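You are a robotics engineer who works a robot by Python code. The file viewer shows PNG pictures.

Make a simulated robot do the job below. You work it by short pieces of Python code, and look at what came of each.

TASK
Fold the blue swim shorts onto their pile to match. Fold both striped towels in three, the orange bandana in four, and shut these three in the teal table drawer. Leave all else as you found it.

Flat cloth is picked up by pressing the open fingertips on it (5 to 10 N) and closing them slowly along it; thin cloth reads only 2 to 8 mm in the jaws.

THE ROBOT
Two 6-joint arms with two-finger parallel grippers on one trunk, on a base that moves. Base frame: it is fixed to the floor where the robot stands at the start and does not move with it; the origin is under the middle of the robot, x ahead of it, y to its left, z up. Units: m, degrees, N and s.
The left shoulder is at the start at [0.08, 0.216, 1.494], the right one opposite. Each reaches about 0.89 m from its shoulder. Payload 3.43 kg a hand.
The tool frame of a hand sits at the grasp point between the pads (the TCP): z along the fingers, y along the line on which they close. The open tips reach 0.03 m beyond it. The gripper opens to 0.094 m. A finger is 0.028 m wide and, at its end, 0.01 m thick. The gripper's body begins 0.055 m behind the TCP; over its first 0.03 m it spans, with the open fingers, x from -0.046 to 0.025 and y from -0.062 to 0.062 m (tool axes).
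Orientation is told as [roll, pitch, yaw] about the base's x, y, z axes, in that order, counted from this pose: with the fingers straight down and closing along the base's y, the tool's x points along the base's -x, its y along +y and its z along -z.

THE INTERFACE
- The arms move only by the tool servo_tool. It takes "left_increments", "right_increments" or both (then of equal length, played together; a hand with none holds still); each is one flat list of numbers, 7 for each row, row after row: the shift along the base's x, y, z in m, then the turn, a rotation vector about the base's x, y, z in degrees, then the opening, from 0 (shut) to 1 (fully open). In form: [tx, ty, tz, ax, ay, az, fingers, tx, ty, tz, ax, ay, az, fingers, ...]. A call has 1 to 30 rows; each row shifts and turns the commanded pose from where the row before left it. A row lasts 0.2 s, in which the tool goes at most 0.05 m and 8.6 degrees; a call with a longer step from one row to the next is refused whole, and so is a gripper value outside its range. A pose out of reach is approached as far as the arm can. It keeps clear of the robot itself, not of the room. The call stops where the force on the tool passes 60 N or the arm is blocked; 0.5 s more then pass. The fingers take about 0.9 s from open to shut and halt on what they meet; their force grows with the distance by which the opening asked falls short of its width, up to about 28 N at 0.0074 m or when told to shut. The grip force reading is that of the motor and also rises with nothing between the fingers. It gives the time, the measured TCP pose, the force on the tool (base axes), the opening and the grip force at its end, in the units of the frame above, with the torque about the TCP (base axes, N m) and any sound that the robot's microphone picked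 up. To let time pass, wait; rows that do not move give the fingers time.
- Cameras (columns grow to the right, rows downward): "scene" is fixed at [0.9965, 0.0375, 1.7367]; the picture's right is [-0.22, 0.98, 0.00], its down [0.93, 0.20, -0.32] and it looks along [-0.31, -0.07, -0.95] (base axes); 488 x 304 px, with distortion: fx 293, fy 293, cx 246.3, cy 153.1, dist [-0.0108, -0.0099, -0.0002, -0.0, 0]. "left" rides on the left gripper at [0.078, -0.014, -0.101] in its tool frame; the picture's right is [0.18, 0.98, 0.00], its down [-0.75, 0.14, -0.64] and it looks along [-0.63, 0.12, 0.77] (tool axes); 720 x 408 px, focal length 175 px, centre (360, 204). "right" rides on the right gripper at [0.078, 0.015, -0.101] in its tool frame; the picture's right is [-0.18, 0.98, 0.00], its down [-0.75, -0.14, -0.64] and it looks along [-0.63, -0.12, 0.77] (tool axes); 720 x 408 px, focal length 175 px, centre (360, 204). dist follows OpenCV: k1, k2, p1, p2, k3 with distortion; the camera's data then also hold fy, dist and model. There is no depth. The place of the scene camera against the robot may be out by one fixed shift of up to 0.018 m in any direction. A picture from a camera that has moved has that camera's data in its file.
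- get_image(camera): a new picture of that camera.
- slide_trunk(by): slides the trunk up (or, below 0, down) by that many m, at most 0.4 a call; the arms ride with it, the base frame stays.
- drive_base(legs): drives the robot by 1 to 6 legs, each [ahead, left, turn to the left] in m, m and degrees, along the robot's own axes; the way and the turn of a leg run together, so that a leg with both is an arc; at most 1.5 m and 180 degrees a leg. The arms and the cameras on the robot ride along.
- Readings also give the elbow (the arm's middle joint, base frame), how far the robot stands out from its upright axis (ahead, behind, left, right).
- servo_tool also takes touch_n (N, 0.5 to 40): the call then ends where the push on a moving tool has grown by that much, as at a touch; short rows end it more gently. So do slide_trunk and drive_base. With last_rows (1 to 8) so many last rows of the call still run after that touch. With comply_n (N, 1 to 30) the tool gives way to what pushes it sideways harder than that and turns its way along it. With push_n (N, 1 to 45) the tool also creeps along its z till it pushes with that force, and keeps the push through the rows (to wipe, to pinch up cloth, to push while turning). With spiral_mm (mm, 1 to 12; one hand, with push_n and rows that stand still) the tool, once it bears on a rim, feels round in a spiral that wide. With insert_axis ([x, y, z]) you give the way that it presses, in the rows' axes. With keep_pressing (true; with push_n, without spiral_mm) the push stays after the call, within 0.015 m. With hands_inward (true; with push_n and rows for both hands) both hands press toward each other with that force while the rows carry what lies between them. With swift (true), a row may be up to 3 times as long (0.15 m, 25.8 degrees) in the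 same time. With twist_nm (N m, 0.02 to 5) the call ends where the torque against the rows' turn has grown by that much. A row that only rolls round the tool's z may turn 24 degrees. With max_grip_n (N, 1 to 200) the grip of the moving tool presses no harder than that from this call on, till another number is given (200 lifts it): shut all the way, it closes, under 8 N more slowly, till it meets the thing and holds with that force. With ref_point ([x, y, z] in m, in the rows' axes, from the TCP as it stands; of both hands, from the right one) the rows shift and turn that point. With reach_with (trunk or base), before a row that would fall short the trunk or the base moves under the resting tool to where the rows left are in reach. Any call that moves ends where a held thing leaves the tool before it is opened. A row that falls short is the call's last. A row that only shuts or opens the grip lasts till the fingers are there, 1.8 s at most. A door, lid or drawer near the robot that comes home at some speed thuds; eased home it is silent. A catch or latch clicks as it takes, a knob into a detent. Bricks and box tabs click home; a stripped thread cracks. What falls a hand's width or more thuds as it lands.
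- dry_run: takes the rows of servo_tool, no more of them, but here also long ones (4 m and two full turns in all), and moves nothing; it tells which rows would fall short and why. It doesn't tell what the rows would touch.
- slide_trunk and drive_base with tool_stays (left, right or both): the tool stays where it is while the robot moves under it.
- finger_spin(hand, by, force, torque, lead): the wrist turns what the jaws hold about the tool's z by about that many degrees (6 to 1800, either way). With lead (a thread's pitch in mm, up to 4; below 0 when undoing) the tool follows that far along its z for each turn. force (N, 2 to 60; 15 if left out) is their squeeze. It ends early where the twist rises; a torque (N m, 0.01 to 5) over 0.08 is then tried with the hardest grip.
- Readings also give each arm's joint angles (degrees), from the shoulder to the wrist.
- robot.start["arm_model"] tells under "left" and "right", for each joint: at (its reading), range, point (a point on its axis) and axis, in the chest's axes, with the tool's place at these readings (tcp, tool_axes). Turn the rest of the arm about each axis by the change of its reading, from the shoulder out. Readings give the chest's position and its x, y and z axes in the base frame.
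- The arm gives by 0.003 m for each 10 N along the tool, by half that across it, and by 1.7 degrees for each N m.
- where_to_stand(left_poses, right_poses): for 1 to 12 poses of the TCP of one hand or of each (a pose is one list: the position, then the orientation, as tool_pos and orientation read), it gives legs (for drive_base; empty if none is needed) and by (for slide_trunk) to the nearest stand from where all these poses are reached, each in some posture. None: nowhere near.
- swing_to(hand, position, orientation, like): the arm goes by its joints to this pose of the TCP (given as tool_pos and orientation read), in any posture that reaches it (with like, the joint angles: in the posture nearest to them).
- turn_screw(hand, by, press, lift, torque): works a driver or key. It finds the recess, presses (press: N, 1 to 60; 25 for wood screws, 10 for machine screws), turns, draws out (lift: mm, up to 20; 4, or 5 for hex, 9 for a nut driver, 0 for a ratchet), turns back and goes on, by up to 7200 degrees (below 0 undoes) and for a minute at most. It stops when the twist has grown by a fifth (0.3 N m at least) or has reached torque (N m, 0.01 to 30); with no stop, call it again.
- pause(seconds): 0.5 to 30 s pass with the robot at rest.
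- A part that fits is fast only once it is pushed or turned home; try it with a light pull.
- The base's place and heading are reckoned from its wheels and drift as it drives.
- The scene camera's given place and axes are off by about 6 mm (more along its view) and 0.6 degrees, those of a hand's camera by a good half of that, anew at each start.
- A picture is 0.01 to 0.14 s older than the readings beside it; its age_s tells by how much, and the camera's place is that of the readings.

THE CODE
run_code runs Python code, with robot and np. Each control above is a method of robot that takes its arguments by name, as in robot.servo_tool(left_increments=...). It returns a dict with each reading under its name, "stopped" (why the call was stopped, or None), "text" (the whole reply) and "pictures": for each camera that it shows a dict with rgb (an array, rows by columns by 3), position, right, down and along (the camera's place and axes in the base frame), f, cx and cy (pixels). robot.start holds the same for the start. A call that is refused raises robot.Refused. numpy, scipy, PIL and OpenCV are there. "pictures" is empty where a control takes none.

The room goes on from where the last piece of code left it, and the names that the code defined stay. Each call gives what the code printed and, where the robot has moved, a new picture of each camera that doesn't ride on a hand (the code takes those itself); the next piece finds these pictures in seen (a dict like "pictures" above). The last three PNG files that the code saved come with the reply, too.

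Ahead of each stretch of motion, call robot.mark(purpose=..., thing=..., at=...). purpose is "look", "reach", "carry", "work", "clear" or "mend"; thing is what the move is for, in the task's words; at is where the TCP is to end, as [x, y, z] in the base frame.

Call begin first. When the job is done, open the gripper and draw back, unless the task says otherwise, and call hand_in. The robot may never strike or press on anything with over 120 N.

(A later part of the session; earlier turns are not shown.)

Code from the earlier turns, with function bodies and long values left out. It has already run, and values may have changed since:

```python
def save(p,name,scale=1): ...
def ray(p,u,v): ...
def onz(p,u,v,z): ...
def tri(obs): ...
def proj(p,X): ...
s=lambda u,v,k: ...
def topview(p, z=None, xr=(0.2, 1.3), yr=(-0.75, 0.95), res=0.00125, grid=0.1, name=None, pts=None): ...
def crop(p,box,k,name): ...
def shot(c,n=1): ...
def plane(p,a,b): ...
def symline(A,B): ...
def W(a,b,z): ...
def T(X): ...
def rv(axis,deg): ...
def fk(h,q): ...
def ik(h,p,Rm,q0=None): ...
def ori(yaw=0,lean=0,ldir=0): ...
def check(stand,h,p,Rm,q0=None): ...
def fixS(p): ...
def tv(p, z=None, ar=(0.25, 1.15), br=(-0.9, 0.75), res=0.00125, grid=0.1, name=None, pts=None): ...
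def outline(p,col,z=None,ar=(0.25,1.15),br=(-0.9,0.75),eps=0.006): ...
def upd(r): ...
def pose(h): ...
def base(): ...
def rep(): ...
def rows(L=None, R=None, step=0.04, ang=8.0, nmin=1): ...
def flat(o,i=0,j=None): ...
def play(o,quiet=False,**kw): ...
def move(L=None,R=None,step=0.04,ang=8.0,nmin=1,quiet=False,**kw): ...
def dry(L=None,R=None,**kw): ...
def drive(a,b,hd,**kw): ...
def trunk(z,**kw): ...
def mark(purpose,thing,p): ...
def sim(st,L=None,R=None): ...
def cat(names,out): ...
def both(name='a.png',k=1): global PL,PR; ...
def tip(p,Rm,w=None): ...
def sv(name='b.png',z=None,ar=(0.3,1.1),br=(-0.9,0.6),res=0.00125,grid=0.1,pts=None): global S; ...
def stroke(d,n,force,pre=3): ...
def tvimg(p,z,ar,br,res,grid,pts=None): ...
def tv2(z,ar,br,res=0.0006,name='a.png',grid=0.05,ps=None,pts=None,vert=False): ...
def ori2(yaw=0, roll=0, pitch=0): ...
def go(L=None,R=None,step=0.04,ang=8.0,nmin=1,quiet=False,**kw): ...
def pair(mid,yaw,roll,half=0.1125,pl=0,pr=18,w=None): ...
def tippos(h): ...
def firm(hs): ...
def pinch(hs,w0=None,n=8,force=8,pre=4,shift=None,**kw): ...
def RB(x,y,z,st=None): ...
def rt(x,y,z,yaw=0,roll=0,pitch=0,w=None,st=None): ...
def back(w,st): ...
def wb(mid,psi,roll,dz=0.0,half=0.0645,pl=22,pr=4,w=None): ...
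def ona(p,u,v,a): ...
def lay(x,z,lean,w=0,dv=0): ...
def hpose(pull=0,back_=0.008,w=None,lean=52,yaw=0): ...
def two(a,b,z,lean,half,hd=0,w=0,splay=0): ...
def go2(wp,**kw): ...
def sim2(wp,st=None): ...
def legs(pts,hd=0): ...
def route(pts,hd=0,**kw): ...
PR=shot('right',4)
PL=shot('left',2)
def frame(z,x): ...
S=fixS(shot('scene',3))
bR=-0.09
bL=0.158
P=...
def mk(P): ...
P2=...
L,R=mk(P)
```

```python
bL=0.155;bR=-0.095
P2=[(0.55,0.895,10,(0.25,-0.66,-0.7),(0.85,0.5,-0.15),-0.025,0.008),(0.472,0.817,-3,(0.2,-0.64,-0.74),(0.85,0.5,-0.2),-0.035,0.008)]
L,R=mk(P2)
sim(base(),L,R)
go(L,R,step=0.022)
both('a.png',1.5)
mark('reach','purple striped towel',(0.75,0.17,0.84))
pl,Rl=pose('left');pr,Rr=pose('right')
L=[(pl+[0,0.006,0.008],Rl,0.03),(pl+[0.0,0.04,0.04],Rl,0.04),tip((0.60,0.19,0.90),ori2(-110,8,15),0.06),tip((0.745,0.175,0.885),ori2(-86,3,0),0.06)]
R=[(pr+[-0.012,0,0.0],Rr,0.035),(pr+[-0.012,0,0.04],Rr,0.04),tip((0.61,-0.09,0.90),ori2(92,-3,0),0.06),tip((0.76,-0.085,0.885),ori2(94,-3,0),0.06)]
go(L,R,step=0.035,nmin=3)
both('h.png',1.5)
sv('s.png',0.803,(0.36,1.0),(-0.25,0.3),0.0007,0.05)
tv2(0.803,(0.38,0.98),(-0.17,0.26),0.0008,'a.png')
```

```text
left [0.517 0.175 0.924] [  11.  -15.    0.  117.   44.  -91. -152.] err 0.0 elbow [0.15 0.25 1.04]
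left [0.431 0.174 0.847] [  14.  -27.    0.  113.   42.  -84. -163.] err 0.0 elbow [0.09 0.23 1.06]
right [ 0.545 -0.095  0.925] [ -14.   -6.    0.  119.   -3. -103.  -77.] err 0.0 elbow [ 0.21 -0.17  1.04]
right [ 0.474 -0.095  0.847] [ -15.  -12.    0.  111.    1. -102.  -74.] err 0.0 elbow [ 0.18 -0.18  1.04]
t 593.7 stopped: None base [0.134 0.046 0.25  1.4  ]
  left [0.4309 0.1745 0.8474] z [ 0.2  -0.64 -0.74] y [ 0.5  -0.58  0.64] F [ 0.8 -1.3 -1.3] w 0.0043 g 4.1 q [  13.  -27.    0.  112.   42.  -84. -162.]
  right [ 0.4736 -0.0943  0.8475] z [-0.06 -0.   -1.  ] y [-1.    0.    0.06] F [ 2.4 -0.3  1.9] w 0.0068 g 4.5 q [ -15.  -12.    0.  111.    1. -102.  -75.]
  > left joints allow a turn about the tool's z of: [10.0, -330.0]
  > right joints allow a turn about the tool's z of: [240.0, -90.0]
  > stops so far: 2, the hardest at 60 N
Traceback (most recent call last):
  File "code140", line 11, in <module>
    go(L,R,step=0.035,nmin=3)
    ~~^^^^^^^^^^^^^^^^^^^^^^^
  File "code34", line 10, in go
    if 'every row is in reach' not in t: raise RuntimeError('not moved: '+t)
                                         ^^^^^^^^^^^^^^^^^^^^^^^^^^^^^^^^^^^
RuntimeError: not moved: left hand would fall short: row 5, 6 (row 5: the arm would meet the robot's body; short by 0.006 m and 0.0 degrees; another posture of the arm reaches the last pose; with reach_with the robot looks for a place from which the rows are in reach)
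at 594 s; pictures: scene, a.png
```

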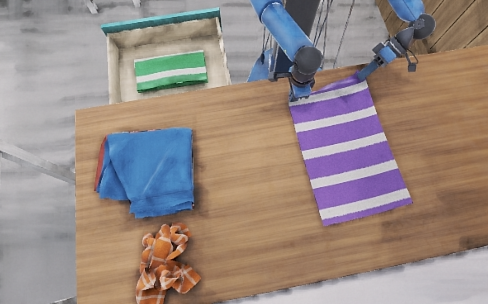

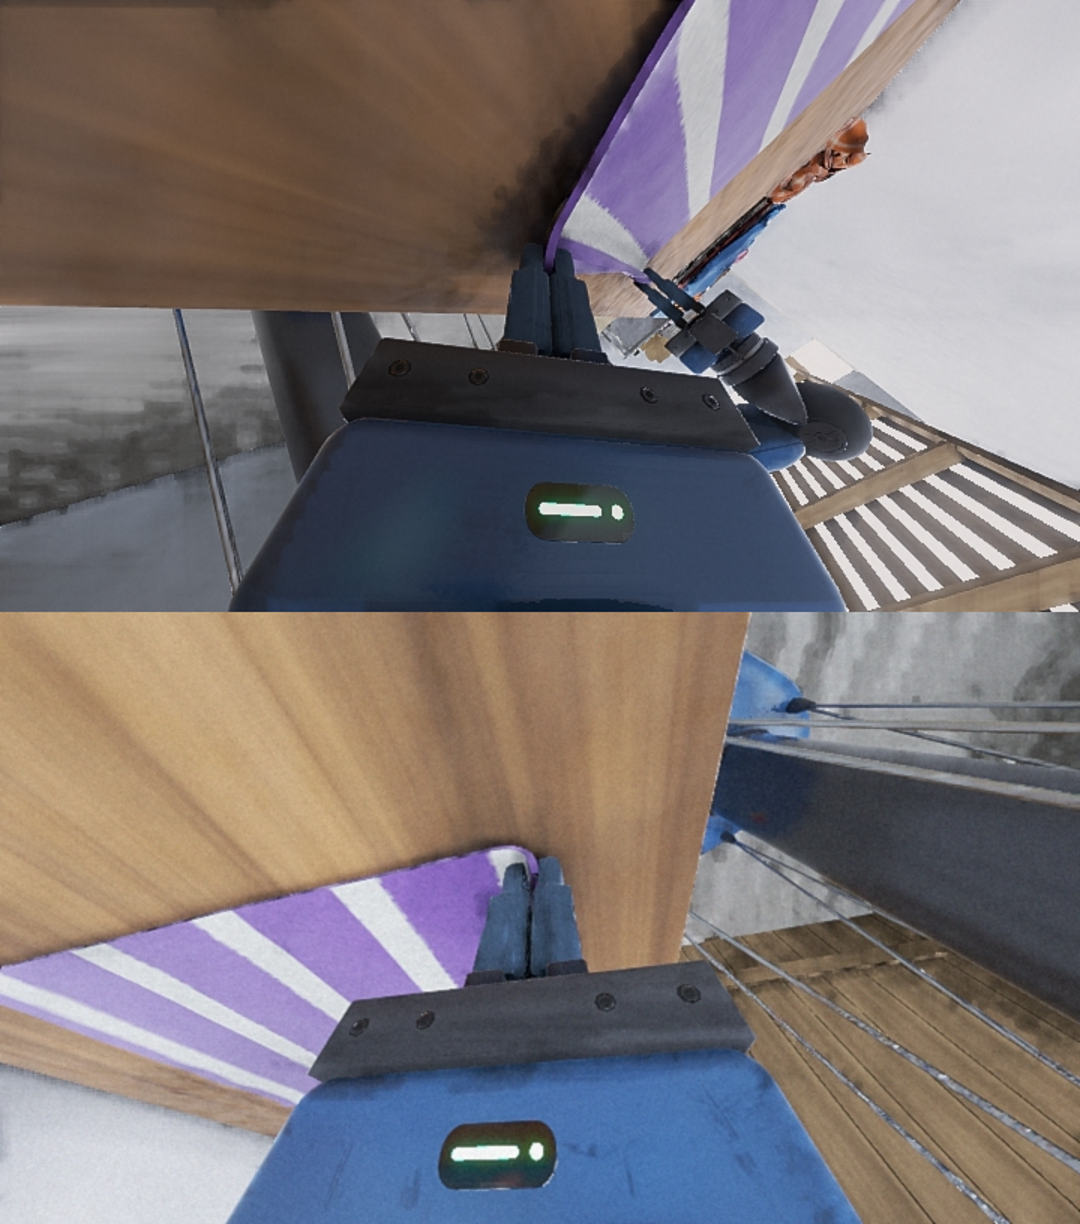

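```python
L=[(pl+[0.002,0.004,0.006],Rl,0.03),(pl+[0.022,0.034,0.04],Rl,0.04),tip((0.60,0.19,0.90),ori2(-110,8,15),0.06),tip((0.745,0.175,0.885),ori2(-86,3,0),0.06)]
go(L,R,step=0.035,nmin=3)
both('h.png',1.5)
sv('s.png',0.803,(0.36,1.0),(-0.25,0.3),0.0007,0.05)
tv2(0.803,(0.38,0.98),(-0.17,0.26),0.0008,'a.png')
```

```text
t 598.3 stopped: None base [0.134 0.046 0.25  1.4  ]
  left [0.7448 0.175  0.9141] z [ 0.05  0.   -1.  ] y [1.   0.07 0.05] F [-0.5  0.2  1.5] w 0.0598 g 0.0 q [-10.  30.   0.  70.  -1. -97. -77.]
  right [ 0.7596 -0.0861  0.914 ] z [ 0.05  0.   -1.  ] y [-1.   -0.07 -0.05] F [0.5 0.4 0.4] w 0.0605 g 0.2 q [ -8.  32.   0.  66.  -0. -95. -85.]
  > left joints allow a turn about the tool's z of: [90.0, -240.0]
  > right joints allow a turn about the tool's z of: [250.0, -80.0]
  > stops so far: 2, the hardest at 60 N
at 598 s; pictures: scene, h.png, s.png, a.png
```

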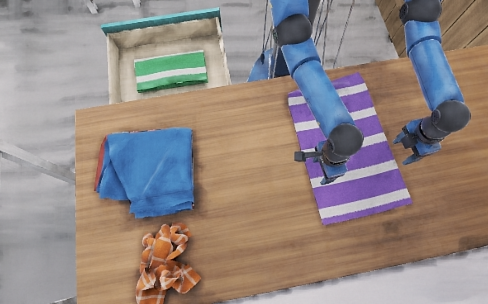

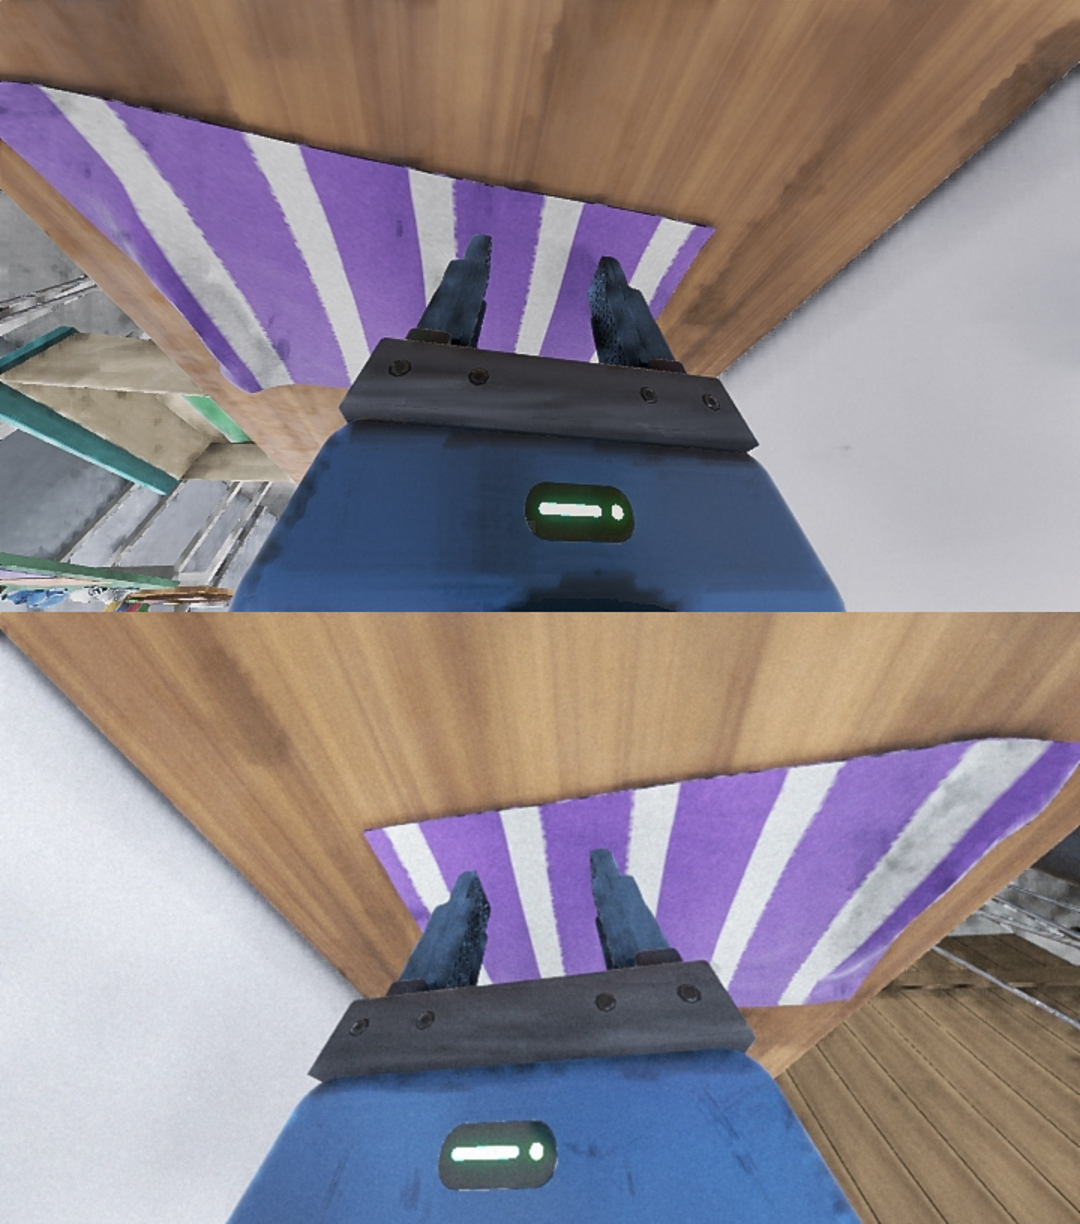

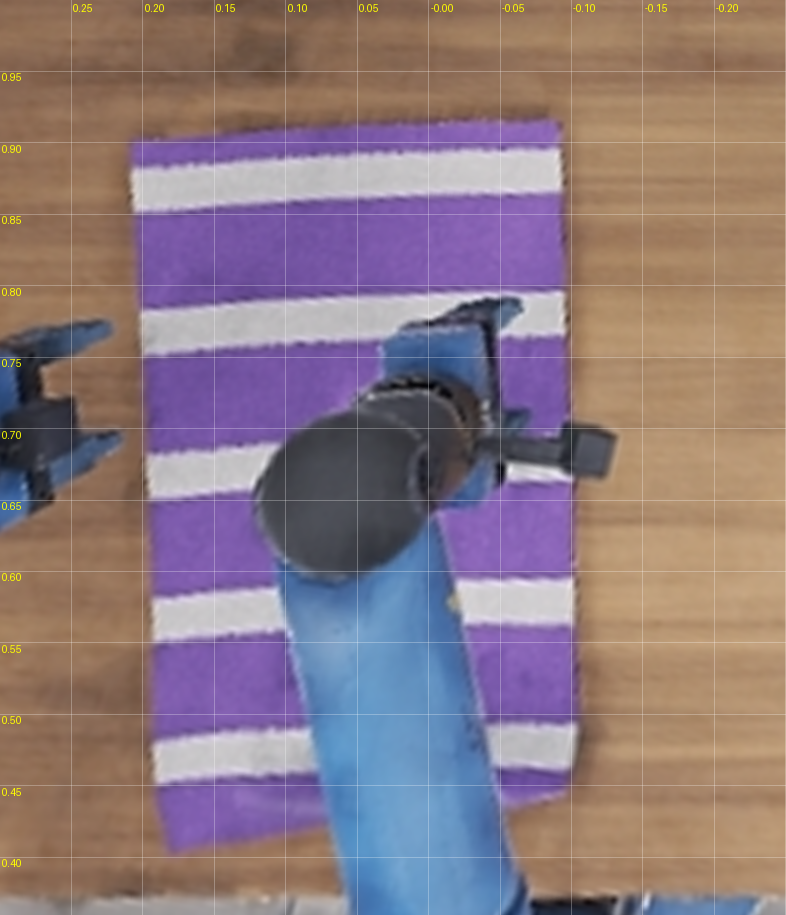

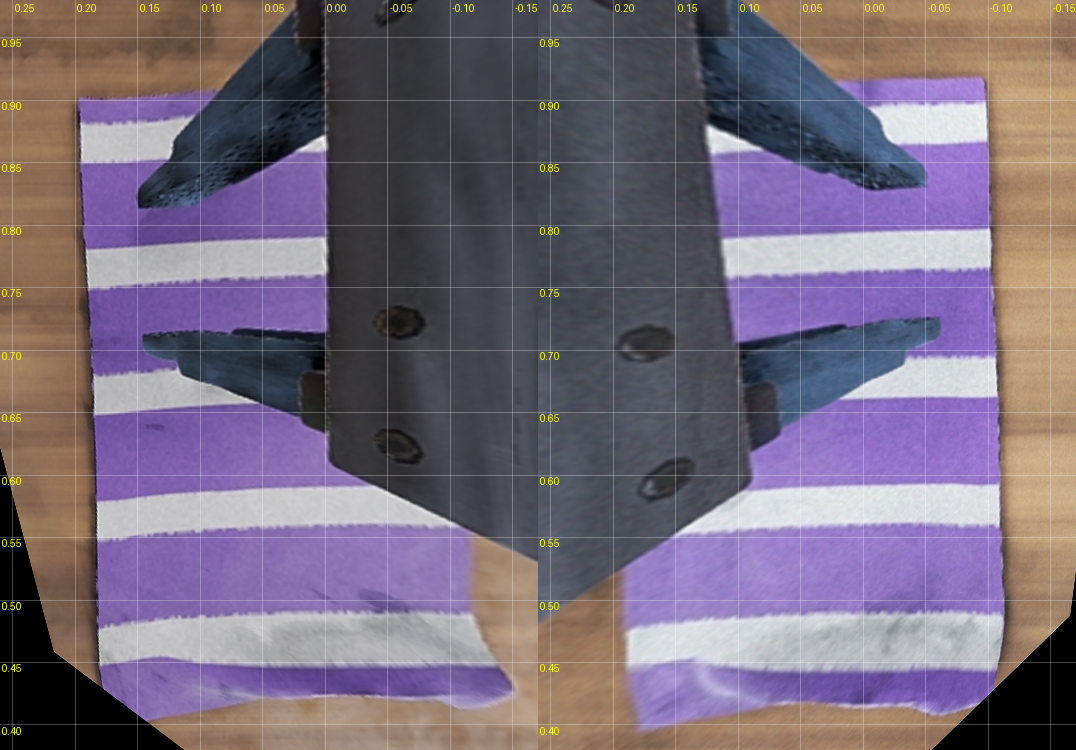

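```python
L=[tip((0.742,0.171,0.808),ori2(-87,0,0),0.06)];R=[tip((0.756,-0.086,0.807),ori2(93,0,0),0.06)]
go(L,R,nmin=3,quiet=True)
pinch(['left','right'],n=8,force=8,pre=3)
both('a.png',1.5)
mark('carry','purple striped towel',(0.25,-0.41,1.0))
H_=0.1255
wp=[two(0.749,0.0425,0.84,0,0.1275,3),two(0.72,0.04,0.99,22,H_,1,splay=-8),two(0.71,0.04,1.09,36,H_,splay=-8),two(0.715,0.04,1.17,44,H_,splay=-8)]
go2(wp,step=0.028,nmin=2)
both('h.png',1.5)
```

```text
t 609.1 stopped: None base [0.134 0.046 0.25  1.4  ]
  left [0.7406 0.1712 0.8339] z [ 0.01 -0.   -1.  ] y [1.   0.06 0.01] F [-2.   1.   8.2] w 0.0072 g 3.2 q [-10.  33.   0.  50.   0. -82. -77.]
  right [ 0.7554 -0.0855  0.8334] z [ 0.01  0.   -1.  ] y [-1.   -0.06 -0.01] F [-2.3 -0.5  7.9] w 0.0072 g 4.8 q [ -8.  36.   0.  44.   0. -80. -85.]
  > left joints allow a turn about the tool's z of: [90.0, -250.0]
  > right joints allow a turn about the tool's z of: [250.0, -80.0]
  > stops so far: 2, the hardest at 60 N
t 612.6 stopped: None base [0.134 0.046 0.25  1.4  ]
  left [0.6953 0.1615 1.1874] z [ 0.68  0.14 -0.72] y [ 0.73 -0.01  0.69] F [1.2 3.7 1.9] w 0.0043 g 28.3 q [ -21.   23.    0.  126.  -23. -109.  -82.]
  right [ 0.694  -0.0816  1.187 ] z [ 0.69 -0.14 -0.71] y [-0.72  0.   -0.69] F [-0.1  0.4  0.1] w 0.0043 g 27.5 q [ -18.   22.    0.  128.  -22. -108.  -83.]
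  > left joints allow a turn about the tool's z of: [90.0, -250.0]
  > right joints allow a turn about the tool's z of: [250.0, -90.0]
  > stops so far: 2, the hardest at 60 N
at 613 s; pictures: scene, a.png, h.png
```

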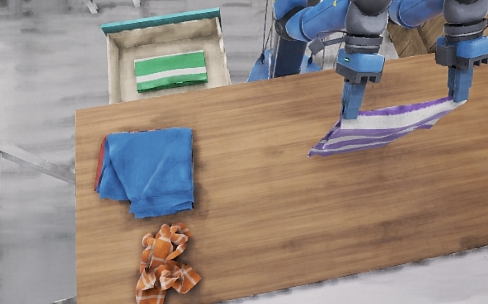

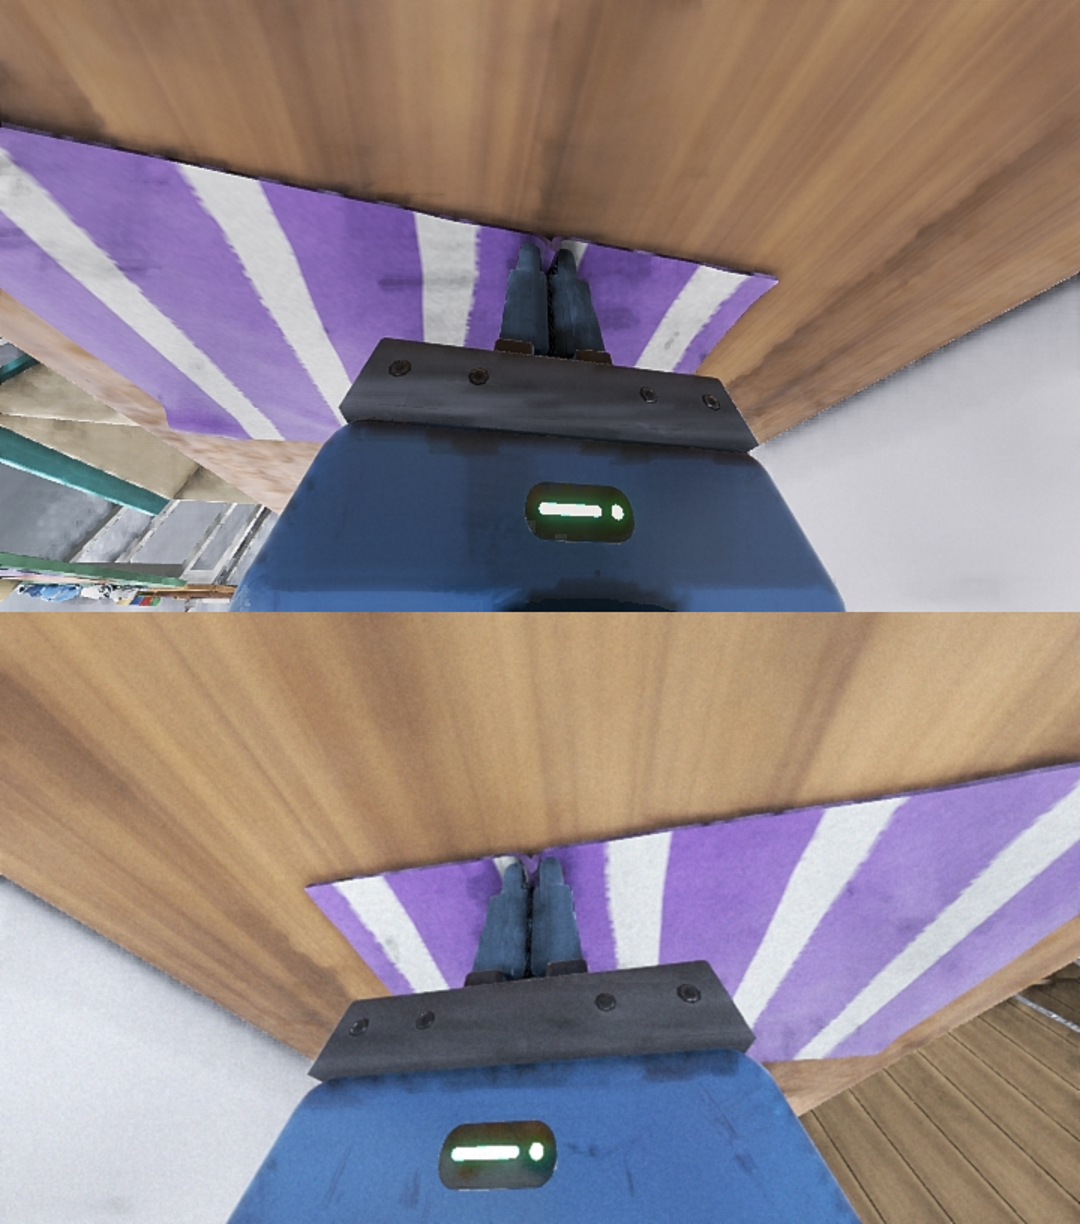

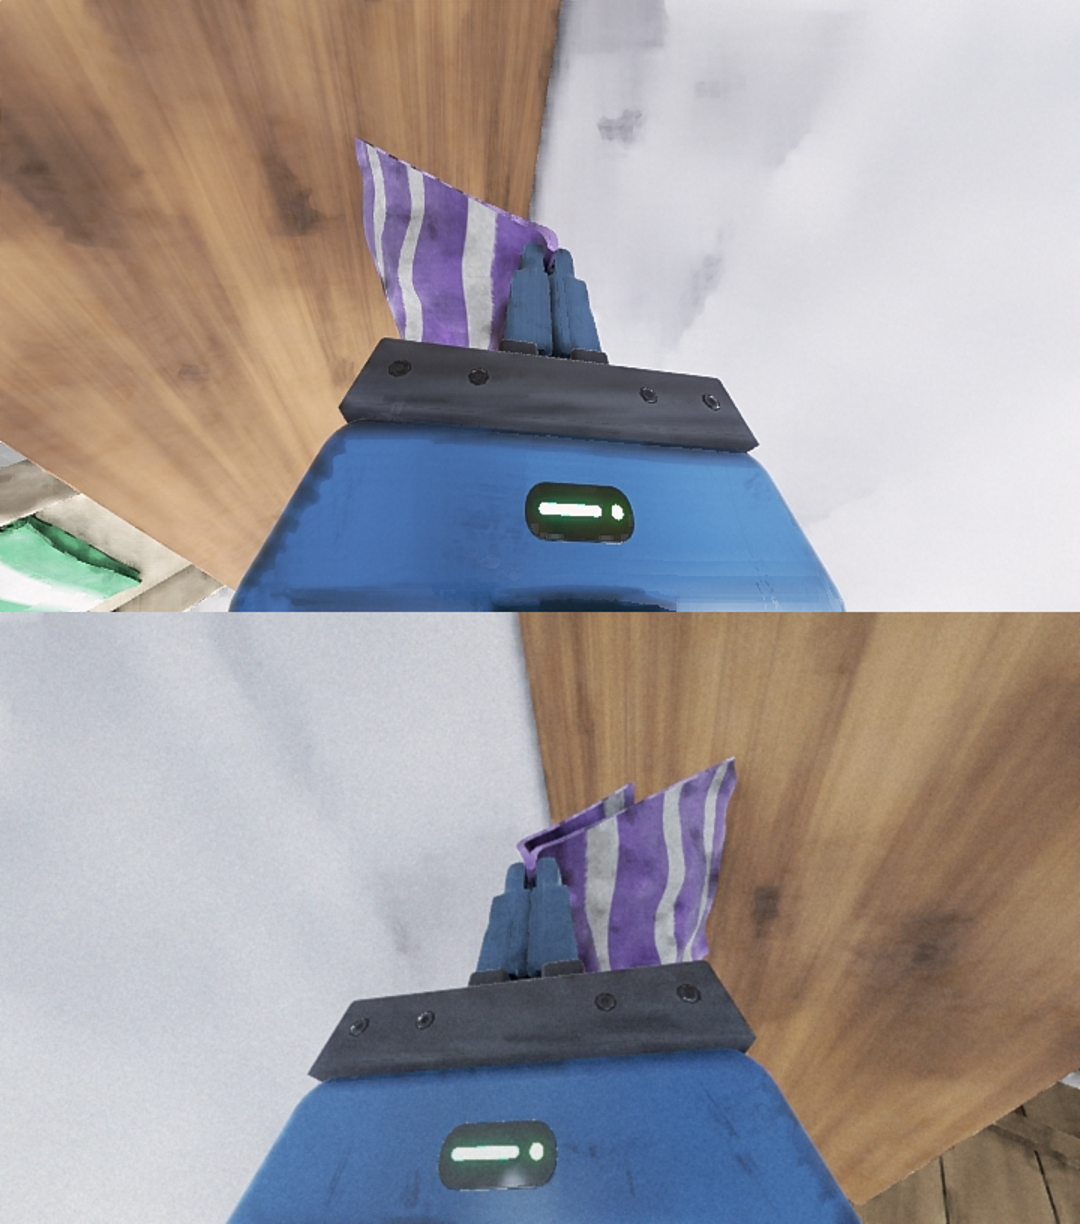

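```python
route([(-0.30,0.0),(-0.30,-0.53)])
trunk(1.28)
DRW2=None
both('h.png',1.5)
S=fixS(shot('scene',3))
tv2(0.655,(-0.02,0.36),(-0.78,-0.29),0.0007,'a.png')
print(tippos('left'),tippos('right'))
```

```text
t 621.9 stopped: None base [-0.296 -0.516  0.45   1.4  ]
  left [ 0.2651 -0.3997  1.1871] z [ 0.68  0.14 -0.72] y [ 0.72 -0.    0.69] F [3.3 3.6 2.1] w 0.0043 g 28.0 q [ -21.   23.    0.  127.  -23. -108.  -82.]
  right [ 0.2656 -0.6431  1.1868] z [ 0.69 -0.14 -0.71] y [-0.72 -0.   -0.69] F [ 1.1 -1.3  1.4] w 0.0043 g 28.2 q [ -18.   22.    0.  128.  -22. -108.  -83.]
  > stops so far: 2, the hardest at 60 N
t 624.0 stopped: None base [-0.296 -0.516  0.45   1.28 ]
  left [ 0.2653 -0.4017  1.0675] z [ 0.68  0.14 -0.72] y [ 0.72 -0.    0.69] F [2.2 4.  2.6] w 0.0043 g 28.4 q [ -21.   23.    0.  127.  -23. -108.  -82.]
  right [ 0.2656 -0.6453  1.0673] z [ 0.69 -0.14 -0.71] y [-0.72 -0.   -0.69] F [ 1.  -0.7  2.4] w 0.0043 g 27.6 q [ -18.   22.    0.  128.  -22. -108.  -83.]
  > stops so far: 2, the hardest at 60 N
[ 0.2858 -0.3974  1.046 ] [ 0.2862 -0.6495  1.0459]
at 625 s; pictures: scene, h.png, a.png
```

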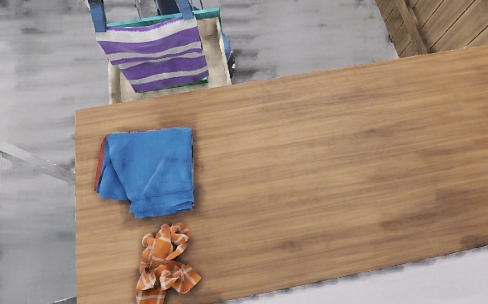

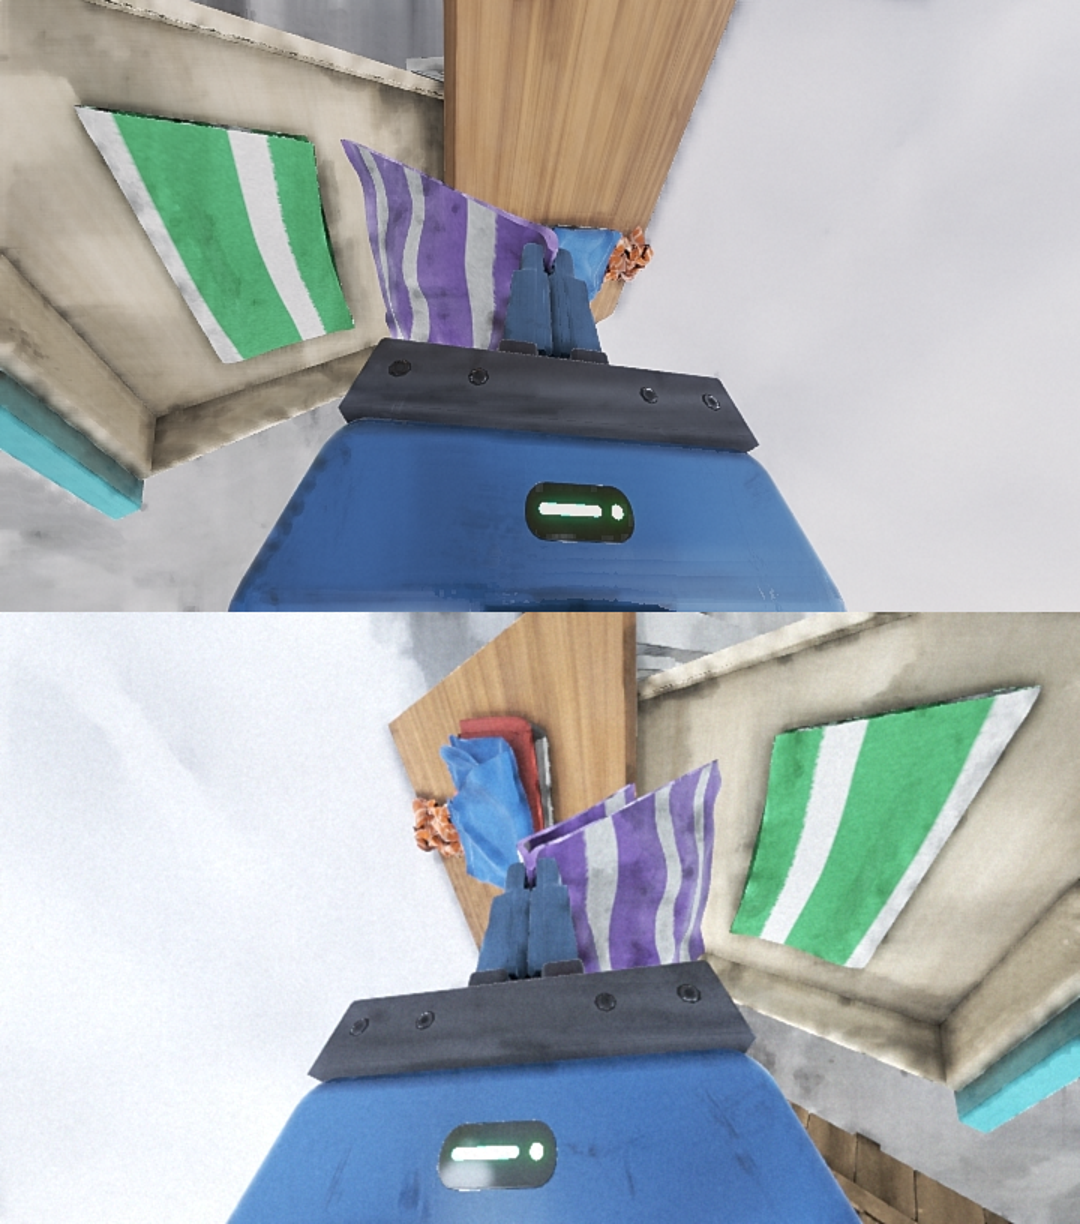

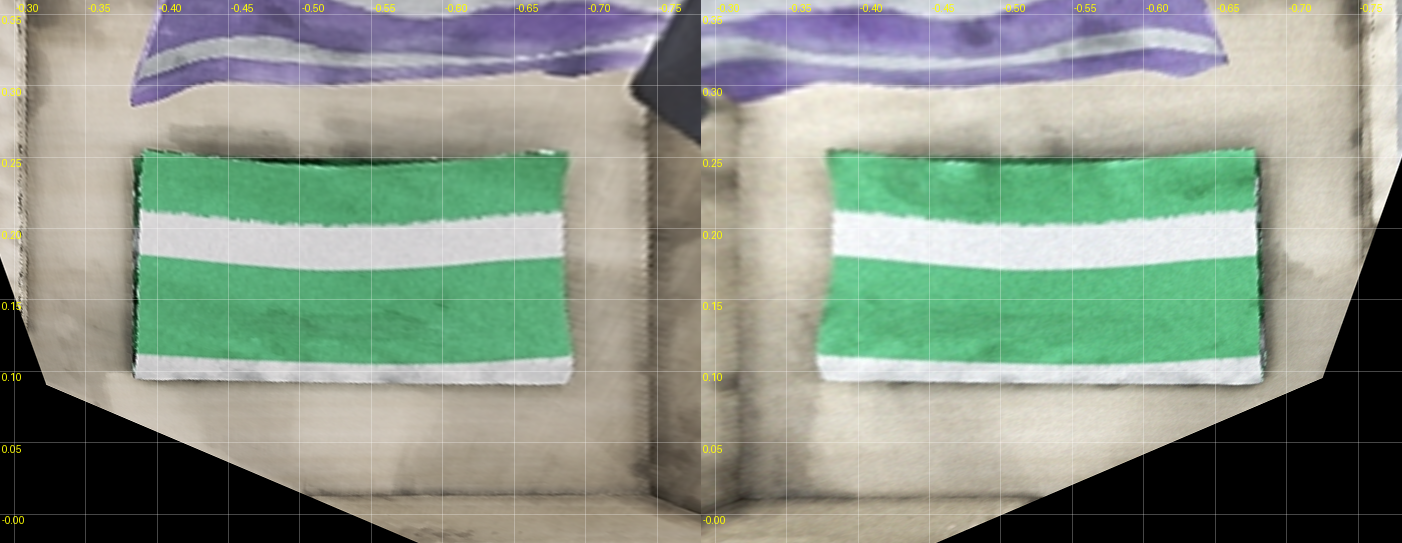

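```python
for n,o in [('far R',[(PL,236,217),(PR,518,84)]),('far L',[(PL,209,95),(PR,487,214)]),('near L',[(PL,50,70),(PR,575,237)]),('near R',[(PL,150,242),(PR,694,50)]),('stripe L',[(PL,152,87),(PR,523,222)]),('stripe R',[(PL,200,227),(PR,578,72)]),('hem R',[(PR,478,100),(S,135,93)]),('hem L',[(PL,228,93),(S,209,77)])]:
    X,e=tri(o);print(n,T(X).round(3),e)
crop(S,(85,10,240,110),7,'c.png')
```

```text
far R [ 0.252 -0.674  0.667] [0.0006, 0.0006]
far L [ 0.252 -0.388  0.672] [0.0018, 0.0018]
near L [ 0.097 -0.382  0.665] [0.0009, 0.0009]
near R [ 0.094 -0.682  0.664] [0.0006, 0.0006]
stripe L [ 0.181 -0.387  0.666] [0.0021, 0.0021]
stripe R [ 0.18  -0.678  0.664] [0.0022, 0.0022]
hem R [ 0.295 -0.663  0.725] [0.0, 0.0]
hem L [ 0.273 -0.372  0.721] [0.0044, 0.0044]
at 625 s; pictures: c.png
```

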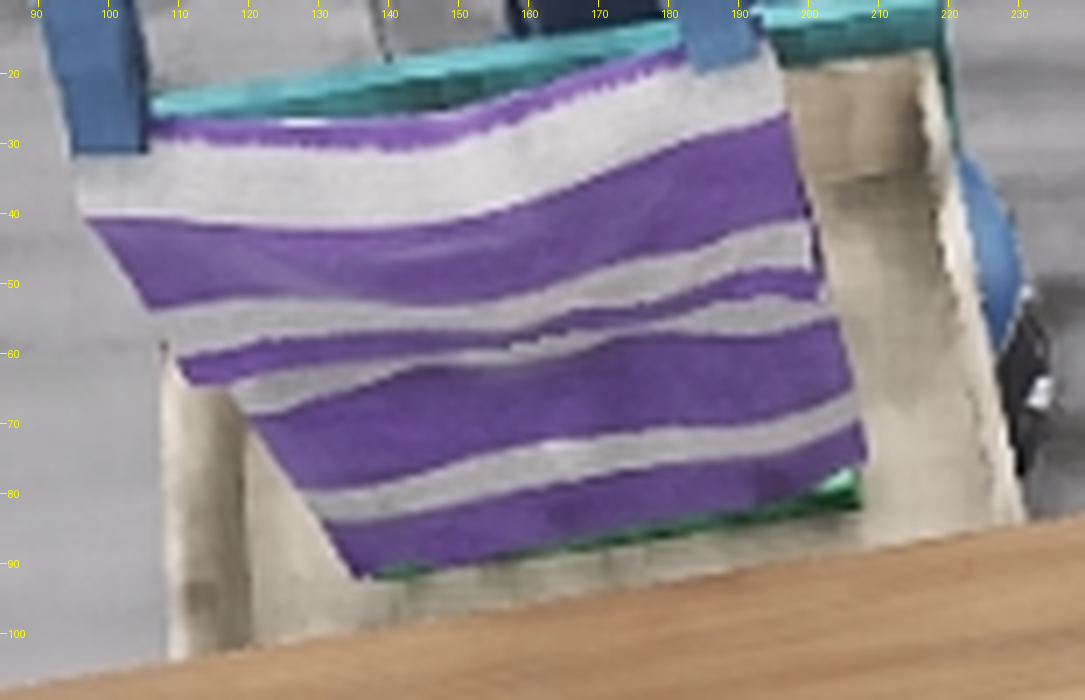

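```python
mark('work','purple striped towel',(0.06,-0.41,0.86))
BC=-0.535
wp=[two(0.268,BC,1.005,39,H_,splay=-8),two(0.264,BC,0.985,36,H_,splay=-8),two(0.205,BC,0.974,34,H_,splay=-8),two(0.16,BC,0.942,30,H_,splay=-8),two(0.06,BC,0.84,17,H_,splay=-8)]
go2(wp,step=0.02)
both('h.png',1.5)
sv('s.png',0.672,(-0.1,0.45),(-0.8,-0.25),0.0007,0.05)
tv2(0.672,(-0.02,0.36),(-0.76,-0.31),0.0007,'a.png')
```

```text
t 628.9 stopped: None base [-0.296 -0.516  0.45   1.28 ]
  left [ 0.0499 -0.4135  0.8688] z [ 0.29  0.14 -0.95] y [0.96 0.   0.29] F [1.3 1.5 2.5] w 0.0043 g 28.4 q [ -34.  -11.    0.  135.  -17. -113.  -63.]
  right [ 0.0497 -0.6568  0.868 ] z [ 0.29 -0.14 -0.95] y [-0.96  0.   -0.3 ] F [0.9 0.8 1.7] w 0.0043 g 27.9 q [ -26.  -15.    0.  138.  -16. -111.  -69.]
  > left joints allow a turn about the tool's z of: [100.0, -230.0]
  > right joints allow a turn about the tool's z of: [240.0, -100.0]
  > stops so far: 2, the hardest at 60 N
at 630 s; pictures: scene, h.png, s.png, a.png
```

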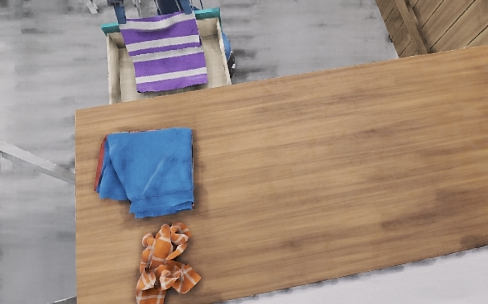

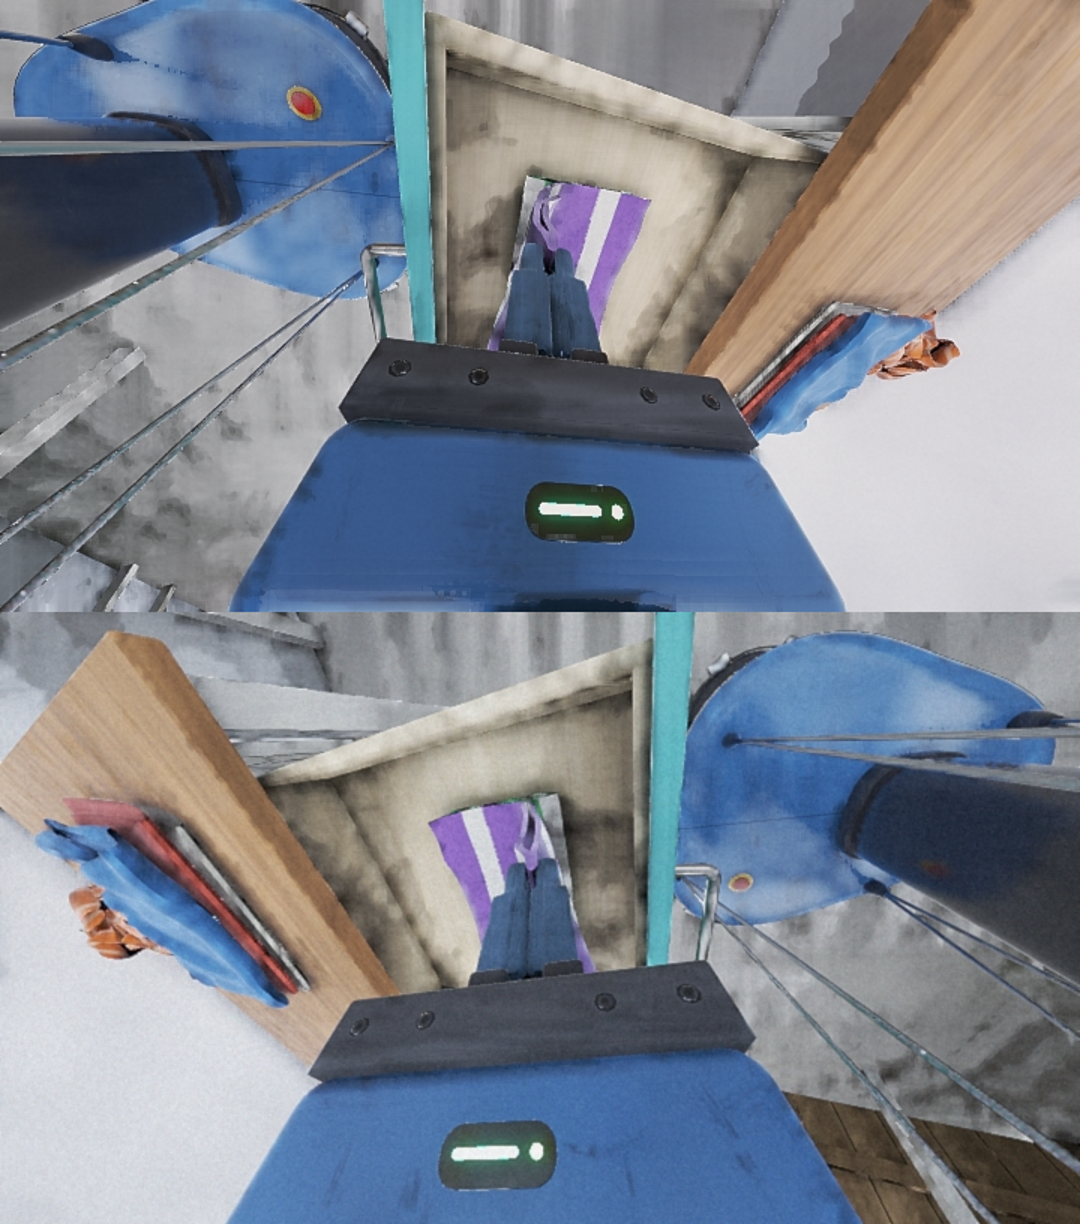

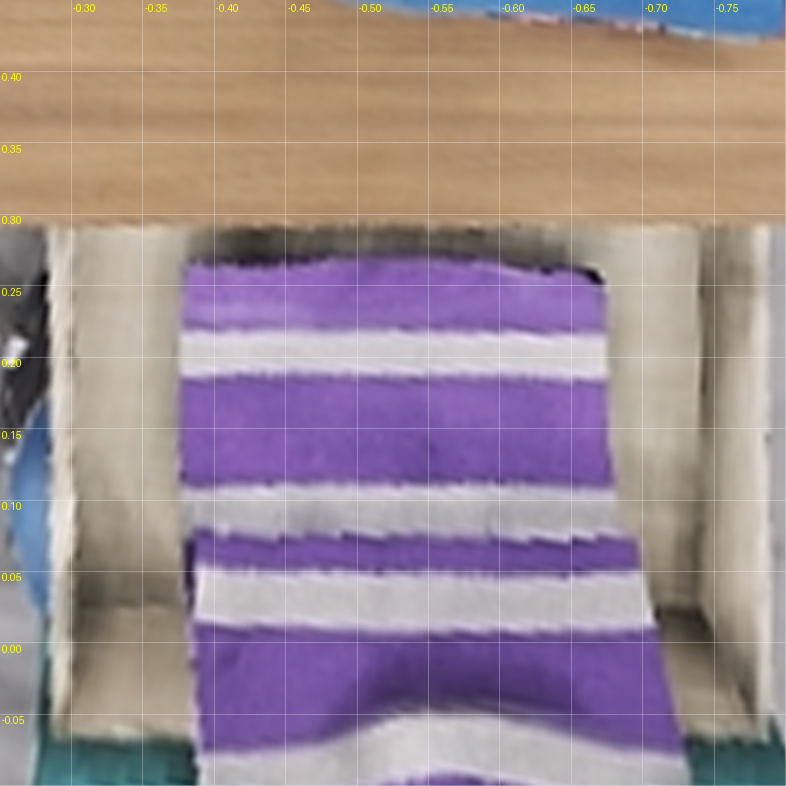

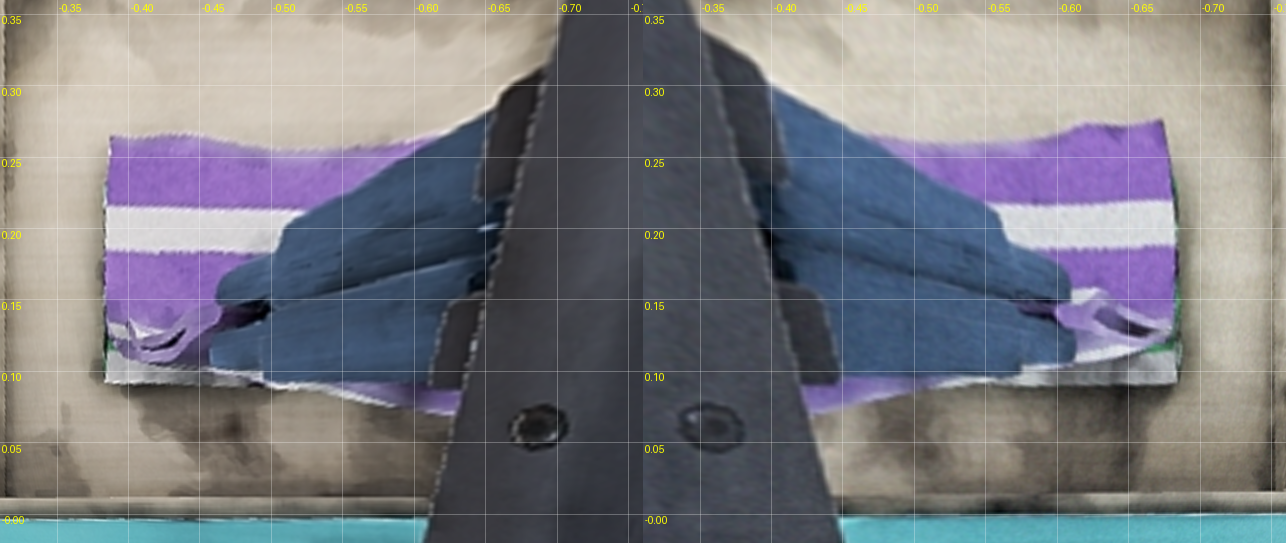

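```python
wp=[two(0.078,BC,0.812,12,H_,splay=-8),two(0.122,BC,0.802,8,H_,splay=-8),two(0.178,BC,0.77,0,H_,splay=-8),two(0.218,BC,0.732,-9,H_,splay=-8)]
go2(wp,step=0.018,nmin=2)
PL=shot('left',4);PR=shot('right',4)
crop(PL,(240,100,410,200),7,'a.png');crop(PR,(310,100,480,200),7,'b.png')
tv2(0.68,(-0.02,0.36),(-0.76,-0.31),0.0007,'c.png')
```

```text
t 632.9 stopped: None base [-0.296 -0.516  0.45   1.28 ]
  left [ 0.2235 -0.4148  0.7616] z [-0.15  0.14 -0.98] y [ 0.99 -0.   -0.15] F [-1.6 -0.2  1.5] w 0.0043 g 28.7 q [ -17.   23.    0.   74.   -6. -108.  -75.]
  right [ 0.2229 -0.6567  0.7616] z [-0.16 -0.14 -0.98] y [-0.99 -0.    0.16] F [-0.9  2.1  2.2] w 0.0043 g 28.5 q [ -12.   21.    0.   78.   -6. -109.  -80.]
  > left joints allow a turn about the tool's z of: [90.0, -240.0]
  > right joints allow a turn about the tool's z of: [250.0, -90.0]
  > stops so far: 2, the hardest at 60 N
at 633 s; pictures: scene, a.png, b.png, c.png
```

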